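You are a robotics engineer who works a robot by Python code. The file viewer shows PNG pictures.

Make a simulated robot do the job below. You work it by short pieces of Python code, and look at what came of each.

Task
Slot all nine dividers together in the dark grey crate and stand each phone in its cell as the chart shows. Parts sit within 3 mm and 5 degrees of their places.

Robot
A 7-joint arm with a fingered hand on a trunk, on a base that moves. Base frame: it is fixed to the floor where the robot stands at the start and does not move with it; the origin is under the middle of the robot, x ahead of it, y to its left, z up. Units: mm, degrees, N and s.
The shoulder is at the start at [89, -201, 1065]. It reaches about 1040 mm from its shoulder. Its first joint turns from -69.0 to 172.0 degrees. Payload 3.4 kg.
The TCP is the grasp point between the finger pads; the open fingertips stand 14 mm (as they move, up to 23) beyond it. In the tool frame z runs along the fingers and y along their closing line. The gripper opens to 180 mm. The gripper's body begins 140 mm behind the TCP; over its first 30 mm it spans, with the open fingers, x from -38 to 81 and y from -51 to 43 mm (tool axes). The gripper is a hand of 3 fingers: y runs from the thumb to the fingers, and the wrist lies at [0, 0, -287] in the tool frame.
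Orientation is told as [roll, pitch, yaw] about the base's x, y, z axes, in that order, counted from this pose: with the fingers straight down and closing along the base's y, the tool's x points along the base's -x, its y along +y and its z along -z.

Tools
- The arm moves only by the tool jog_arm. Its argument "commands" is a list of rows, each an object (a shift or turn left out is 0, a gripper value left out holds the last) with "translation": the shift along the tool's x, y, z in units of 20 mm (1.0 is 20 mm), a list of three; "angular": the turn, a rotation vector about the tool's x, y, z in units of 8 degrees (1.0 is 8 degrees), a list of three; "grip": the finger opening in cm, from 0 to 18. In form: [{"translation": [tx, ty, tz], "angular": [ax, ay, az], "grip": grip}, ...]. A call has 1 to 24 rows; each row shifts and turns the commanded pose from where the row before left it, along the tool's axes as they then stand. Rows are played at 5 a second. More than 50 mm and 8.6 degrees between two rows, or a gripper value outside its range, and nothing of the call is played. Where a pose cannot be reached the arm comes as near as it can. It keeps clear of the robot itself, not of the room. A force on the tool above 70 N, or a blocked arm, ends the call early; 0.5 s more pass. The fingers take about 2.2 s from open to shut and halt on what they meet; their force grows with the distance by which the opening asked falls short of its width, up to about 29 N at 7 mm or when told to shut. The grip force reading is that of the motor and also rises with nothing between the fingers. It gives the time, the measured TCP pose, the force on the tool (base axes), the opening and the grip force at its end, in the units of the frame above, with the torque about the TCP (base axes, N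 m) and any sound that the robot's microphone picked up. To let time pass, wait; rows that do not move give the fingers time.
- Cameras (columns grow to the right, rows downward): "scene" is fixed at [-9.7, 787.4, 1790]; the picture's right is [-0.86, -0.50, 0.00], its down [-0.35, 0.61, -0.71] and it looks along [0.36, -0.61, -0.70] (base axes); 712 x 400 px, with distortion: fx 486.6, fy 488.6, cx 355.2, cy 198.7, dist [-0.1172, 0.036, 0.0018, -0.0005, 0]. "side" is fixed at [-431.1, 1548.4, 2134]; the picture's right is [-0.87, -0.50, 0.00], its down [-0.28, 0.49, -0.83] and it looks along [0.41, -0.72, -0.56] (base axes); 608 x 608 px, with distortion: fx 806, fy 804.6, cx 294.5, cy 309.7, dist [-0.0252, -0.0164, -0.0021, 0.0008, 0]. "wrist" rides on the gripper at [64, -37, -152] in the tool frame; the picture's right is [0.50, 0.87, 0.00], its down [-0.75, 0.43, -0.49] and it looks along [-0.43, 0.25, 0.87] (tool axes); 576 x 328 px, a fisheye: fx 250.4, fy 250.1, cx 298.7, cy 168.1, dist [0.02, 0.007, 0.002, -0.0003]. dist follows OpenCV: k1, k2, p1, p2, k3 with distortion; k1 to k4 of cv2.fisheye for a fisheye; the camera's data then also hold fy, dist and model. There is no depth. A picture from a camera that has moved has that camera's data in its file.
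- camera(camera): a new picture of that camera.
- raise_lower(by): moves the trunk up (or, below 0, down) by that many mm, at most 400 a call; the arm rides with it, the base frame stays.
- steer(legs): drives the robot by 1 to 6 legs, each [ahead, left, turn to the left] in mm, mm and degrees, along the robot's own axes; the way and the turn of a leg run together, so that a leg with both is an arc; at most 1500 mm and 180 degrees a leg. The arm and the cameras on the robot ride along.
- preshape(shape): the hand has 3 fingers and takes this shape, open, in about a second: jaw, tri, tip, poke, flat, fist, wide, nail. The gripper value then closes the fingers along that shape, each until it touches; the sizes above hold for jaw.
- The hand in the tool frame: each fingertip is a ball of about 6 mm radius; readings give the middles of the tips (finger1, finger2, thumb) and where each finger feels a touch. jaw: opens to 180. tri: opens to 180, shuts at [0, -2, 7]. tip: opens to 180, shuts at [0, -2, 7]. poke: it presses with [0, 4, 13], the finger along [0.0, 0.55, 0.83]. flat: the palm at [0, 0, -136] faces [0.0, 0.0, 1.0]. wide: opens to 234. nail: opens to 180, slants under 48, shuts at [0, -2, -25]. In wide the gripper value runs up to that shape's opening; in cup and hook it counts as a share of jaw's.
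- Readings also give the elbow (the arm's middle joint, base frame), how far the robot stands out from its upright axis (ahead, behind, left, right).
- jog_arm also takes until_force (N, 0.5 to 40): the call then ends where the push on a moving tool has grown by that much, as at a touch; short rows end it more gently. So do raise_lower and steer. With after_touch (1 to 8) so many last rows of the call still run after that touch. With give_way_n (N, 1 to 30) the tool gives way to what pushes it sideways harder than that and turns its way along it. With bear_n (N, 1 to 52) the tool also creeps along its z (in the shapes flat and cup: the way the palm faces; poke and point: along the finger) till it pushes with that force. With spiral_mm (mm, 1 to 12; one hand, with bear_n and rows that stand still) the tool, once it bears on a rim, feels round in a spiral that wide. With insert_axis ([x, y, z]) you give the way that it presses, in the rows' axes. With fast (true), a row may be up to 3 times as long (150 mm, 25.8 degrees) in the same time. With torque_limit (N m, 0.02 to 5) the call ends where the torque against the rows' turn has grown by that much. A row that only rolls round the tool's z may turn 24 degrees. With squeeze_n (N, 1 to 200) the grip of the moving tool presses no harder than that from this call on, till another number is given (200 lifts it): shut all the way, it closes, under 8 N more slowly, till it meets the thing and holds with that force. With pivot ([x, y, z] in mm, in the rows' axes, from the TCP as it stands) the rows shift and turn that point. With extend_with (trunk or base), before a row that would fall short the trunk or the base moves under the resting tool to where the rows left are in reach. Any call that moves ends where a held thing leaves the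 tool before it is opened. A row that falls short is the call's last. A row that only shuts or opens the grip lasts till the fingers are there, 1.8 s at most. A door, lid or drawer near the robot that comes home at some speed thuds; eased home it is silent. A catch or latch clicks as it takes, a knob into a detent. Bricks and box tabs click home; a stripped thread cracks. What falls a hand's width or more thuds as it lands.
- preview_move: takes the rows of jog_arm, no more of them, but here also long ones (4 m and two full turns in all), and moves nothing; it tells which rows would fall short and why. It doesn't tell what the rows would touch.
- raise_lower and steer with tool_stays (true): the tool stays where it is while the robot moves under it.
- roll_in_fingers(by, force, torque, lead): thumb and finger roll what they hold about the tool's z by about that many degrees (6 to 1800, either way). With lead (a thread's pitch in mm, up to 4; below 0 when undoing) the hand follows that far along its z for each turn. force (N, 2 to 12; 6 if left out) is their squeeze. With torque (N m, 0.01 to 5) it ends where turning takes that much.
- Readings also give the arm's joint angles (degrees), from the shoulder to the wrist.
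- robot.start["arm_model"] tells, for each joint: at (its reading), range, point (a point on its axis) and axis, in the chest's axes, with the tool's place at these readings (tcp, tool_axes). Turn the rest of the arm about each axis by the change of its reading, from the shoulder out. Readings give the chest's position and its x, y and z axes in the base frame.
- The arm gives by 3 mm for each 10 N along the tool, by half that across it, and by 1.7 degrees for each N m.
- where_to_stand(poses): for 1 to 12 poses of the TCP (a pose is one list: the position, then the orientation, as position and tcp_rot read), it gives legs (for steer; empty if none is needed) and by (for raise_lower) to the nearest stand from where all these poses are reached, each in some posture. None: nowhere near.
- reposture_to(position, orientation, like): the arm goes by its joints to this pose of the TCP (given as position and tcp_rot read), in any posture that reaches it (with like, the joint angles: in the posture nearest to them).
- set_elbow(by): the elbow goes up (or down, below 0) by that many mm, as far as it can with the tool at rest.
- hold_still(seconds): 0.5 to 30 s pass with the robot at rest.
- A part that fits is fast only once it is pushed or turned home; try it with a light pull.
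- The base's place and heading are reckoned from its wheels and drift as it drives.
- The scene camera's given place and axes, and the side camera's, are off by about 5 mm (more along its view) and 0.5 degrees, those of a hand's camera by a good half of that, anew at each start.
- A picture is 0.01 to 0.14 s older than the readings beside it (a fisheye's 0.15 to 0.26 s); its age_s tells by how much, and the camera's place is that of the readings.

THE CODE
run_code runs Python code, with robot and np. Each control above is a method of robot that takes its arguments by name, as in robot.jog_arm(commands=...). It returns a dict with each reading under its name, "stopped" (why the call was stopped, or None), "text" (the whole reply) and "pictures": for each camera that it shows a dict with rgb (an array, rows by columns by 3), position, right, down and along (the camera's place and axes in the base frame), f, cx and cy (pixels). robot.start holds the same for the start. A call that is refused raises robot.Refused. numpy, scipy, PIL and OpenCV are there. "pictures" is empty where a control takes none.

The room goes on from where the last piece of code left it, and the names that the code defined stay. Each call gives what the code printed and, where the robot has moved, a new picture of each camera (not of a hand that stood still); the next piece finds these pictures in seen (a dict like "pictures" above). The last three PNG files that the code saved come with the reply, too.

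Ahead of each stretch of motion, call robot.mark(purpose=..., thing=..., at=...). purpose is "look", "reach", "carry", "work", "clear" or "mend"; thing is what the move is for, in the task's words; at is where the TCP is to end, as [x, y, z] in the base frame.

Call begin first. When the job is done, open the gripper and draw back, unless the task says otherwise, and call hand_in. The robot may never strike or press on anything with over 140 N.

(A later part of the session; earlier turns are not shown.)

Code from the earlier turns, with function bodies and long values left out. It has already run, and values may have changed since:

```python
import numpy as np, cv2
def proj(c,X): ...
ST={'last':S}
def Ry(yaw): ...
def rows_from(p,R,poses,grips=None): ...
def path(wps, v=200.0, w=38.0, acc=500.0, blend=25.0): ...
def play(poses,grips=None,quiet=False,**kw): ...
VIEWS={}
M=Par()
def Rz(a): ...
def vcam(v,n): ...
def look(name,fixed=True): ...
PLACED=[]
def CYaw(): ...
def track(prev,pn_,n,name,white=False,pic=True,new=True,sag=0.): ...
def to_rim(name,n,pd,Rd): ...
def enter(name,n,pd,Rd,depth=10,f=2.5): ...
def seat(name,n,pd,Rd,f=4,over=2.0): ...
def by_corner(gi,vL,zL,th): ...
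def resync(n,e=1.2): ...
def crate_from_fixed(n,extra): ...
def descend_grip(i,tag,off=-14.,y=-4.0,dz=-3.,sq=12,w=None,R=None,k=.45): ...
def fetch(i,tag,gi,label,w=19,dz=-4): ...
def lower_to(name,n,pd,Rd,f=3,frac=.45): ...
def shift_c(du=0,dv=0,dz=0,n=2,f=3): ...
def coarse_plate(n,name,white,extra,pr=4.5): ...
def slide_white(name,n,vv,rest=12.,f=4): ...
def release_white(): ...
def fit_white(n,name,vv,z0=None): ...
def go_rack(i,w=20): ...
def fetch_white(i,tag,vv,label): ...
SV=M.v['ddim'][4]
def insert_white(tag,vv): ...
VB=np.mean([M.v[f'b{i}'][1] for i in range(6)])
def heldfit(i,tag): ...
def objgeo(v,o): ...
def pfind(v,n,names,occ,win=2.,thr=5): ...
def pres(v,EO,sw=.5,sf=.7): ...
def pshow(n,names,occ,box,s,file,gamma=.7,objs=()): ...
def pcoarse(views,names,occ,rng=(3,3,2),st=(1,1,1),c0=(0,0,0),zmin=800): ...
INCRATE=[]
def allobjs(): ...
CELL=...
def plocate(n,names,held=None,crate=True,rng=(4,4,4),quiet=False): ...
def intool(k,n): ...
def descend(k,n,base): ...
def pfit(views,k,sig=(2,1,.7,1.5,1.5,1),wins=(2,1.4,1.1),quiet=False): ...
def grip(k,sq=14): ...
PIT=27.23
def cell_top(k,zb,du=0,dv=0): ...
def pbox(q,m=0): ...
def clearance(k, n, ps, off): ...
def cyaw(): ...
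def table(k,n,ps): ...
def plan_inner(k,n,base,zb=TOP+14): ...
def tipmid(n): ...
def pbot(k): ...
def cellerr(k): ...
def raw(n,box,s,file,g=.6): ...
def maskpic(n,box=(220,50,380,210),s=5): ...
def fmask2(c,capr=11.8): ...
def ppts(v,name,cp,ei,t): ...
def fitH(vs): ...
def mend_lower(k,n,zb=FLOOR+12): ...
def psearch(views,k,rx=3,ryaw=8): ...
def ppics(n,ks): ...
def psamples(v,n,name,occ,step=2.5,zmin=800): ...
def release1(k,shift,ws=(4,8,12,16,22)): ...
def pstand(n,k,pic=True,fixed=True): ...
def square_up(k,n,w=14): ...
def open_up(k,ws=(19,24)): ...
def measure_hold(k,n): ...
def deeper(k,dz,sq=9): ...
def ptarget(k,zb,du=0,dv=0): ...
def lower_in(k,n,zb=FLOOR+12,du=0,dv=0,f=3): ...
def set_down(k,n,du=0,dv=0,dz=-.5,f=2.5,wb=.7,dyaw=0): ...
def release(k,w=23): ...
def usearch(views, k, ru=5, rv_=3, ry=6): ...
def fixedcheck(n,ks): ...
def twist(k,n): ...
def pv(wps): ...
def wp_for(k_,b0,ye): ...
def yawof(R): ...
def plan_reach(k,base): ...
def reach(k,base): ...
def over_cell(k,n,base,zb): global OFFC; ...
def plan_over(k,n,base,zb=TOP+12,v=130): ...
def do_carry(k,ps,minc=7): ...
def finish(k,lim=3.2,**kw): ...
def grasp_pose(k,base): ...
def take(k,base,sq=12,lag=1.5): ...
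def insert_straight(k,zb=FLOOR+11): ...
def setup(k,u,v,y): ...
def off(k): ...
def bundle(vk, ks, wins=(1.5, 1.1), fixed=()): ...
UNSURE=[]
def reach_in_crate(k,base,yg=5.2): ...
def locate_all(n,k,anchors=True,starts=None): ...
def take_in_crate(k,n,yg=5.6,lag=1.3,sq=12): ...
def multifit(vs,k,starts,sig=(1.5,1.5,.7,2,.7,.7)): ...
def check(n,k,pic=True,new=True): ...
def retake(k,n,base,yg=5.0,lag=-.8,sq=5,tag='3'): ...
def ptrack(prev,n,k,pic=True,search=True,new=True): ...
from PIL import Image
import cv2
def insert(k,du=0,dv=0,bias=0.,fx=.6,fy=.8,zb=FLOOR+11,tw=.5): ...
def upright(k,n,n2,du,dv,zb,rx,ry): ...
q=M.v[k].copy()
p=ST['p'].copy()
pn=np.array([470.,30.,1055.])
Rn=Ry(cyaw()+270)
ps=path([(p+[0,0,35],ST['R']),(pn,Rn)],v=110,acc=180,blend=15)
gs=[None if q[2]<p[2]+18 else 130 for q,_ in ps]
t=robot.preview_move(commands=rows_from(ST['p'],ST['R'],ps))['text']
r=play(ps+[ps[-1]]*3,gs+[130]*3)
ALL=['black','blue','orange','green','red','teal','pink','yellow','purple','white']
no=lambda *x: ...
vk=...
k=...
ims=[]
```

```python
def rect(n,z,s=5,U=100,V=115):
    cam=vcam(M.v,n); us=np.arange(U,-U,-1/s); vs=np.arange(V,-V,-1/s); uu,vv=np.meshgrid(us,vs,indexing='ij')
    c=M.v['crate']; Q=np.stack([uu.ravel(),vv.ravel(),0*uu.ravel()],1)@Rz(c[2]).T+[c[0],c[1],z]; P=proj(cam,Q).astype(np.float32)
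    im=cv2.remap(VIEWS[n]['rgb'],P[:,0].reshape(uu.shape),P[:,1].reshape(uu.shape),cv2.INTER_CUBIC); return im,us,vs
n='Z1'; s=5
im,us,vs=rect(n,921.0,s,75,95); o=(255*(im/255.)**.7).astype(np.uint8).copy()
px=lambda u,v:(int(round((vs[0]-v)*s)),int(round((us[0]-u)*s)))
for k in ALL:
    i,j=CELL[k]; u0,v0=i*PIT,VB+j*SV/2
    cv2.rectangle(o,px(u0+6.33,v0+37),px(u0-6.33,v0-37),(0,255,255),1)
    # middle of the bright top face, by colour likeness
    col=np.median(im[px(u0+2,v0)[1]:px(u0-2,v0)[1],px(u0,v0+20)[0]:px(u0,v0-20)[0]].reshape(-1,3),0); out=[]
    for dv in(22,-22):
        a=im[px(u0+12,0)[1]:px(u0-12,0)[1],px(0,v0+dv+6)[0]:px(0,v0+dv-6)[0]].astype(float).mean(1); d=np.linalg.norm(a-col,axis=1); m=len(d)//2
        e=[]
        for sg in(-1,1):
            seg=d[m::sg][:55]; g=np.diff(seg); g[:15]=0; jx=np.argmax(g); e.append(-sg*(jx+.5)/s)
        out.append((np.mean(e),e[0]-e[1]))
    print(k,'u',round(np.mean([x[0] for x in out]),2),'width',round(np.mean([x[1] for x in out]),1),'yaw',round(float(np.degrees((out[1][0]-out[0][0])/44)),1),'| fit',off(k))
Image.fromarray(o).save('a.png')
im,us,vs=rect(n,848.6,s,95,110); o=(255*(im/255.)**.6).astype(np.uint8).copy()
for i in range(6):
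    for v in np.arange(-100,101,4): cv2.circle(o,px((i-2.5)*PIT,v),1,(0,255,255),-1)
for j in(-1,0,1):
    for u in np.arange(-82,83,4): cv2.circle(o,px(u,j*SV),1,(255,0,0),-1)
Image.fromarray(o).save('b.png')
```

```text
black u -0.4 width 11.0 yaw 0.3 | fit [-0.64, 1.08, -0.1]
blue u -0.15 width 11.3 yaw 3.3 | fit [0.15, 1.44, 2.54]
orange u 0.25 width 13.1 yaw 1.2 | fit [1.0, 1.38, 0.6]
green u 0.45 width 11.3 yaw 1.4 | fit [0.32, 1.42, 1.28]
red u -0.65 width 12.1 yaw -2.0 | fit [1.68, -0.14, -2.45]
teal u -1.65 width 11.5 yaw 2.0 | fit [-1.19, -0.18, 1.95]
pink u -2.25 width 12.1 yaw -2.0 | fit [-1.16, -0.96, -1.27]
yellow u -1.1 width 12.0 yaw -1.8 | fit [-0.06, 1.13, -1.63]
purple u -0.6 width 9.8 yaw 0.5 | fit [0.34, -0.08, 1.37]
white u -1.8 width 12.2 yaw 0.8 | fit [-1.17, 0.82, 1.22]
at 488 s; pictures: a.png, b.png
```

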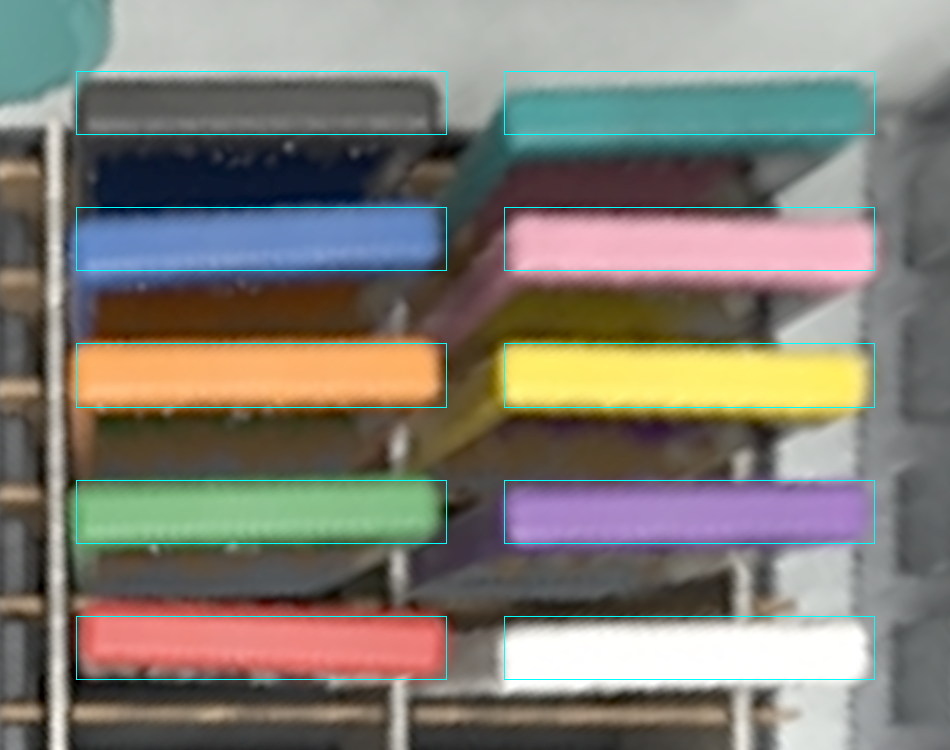

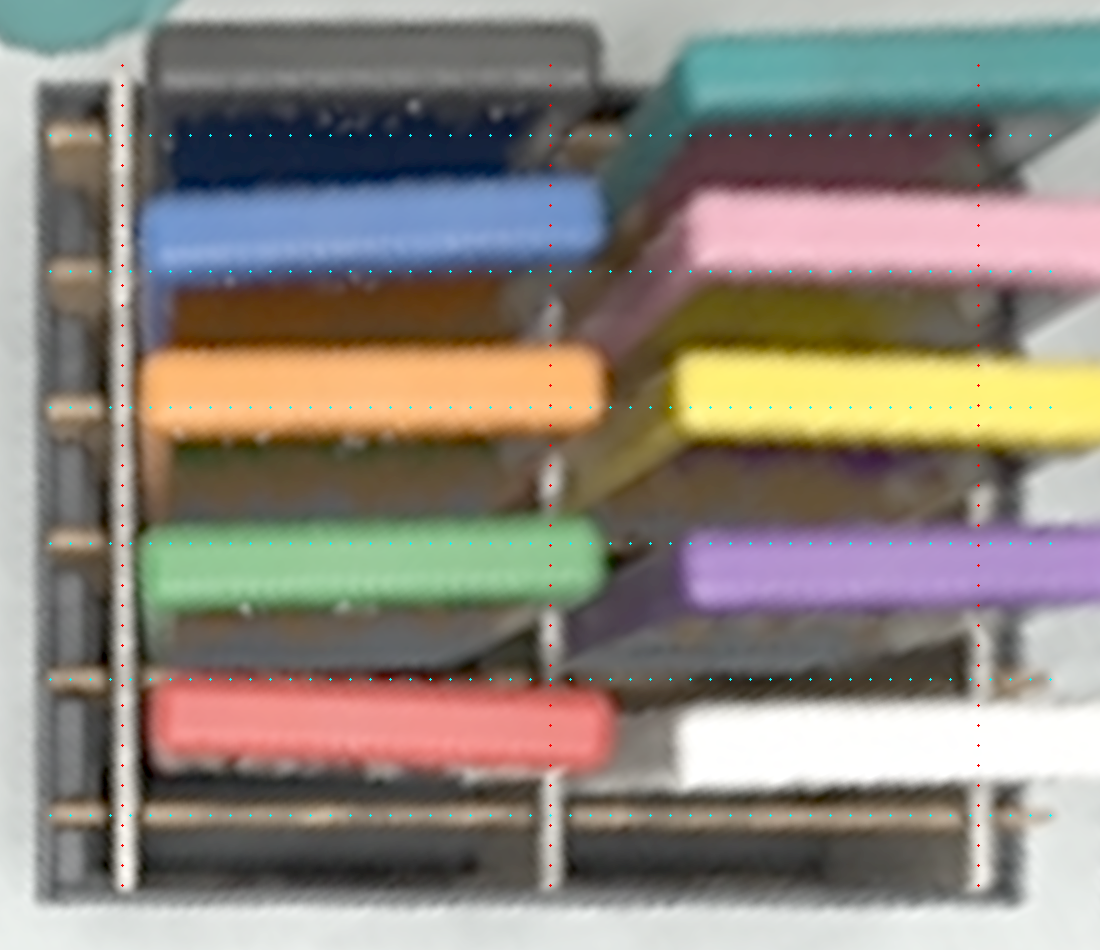

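```python
a=robot.start['pictures']['scene']['rgb']; b=VIEWS['scZ1']['rgb']
f=lambda x:cv2.resize(x[60:400,20:460],None,fx=1.7,fy=1.7,interpolation=cv2.INTER_CUBIC)
Image.fromarray(np.hstack([f(a),f(b)])).save('a.png')
d=np.abs(cv2.GaussianBlur(a,(3,3),0).astype(float)-cv2.GaussianBlur(b,(3,3),0)).max(2)
Image.fromarray(cv2.resize(np.clip(d*3,0,255).astype(np.uint8),None,fx=2,fy=2)).save('b.png')
```

```text
at 488 s; pictures: a.png, b.png
```

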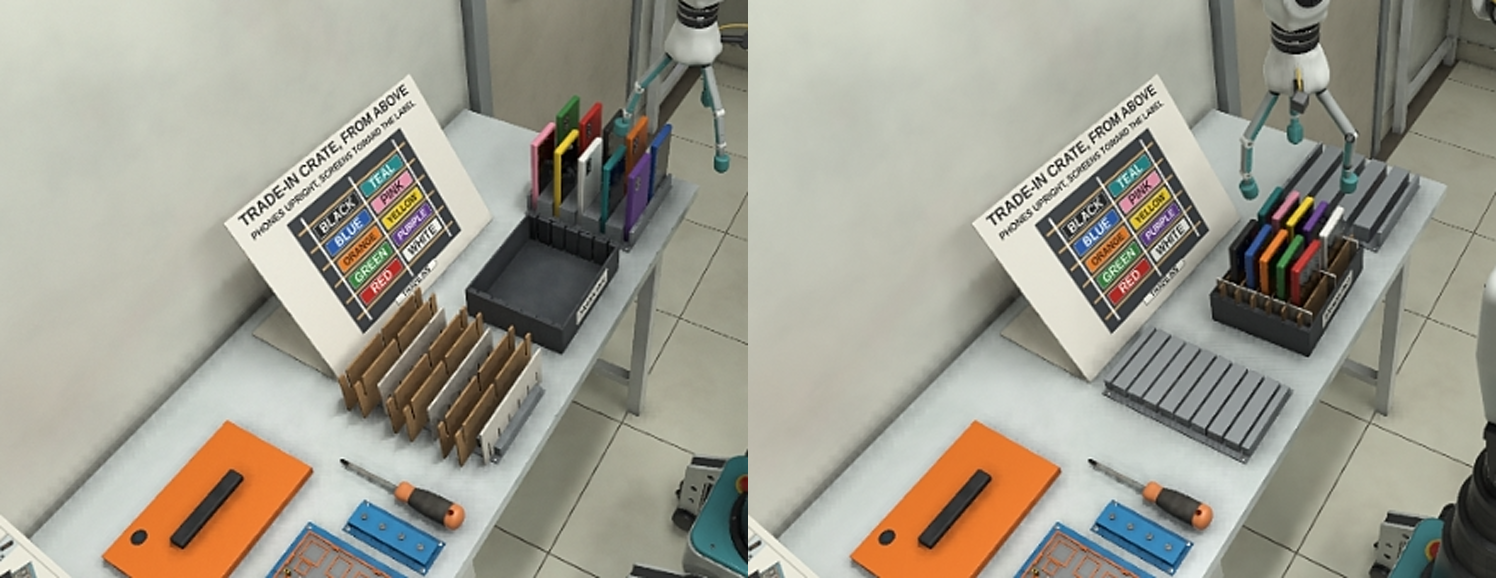

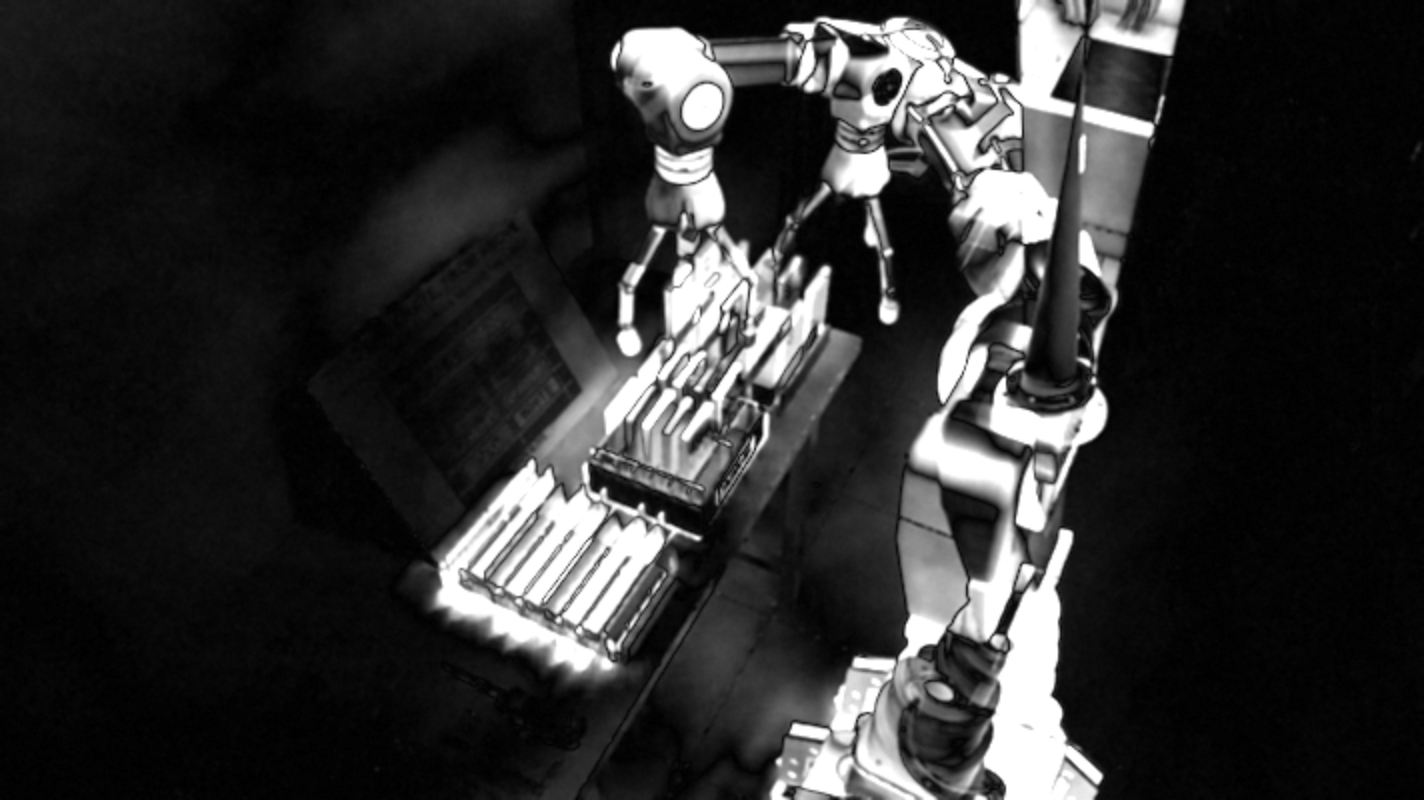

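Request:
hand_in()

```text
Handed in.
```

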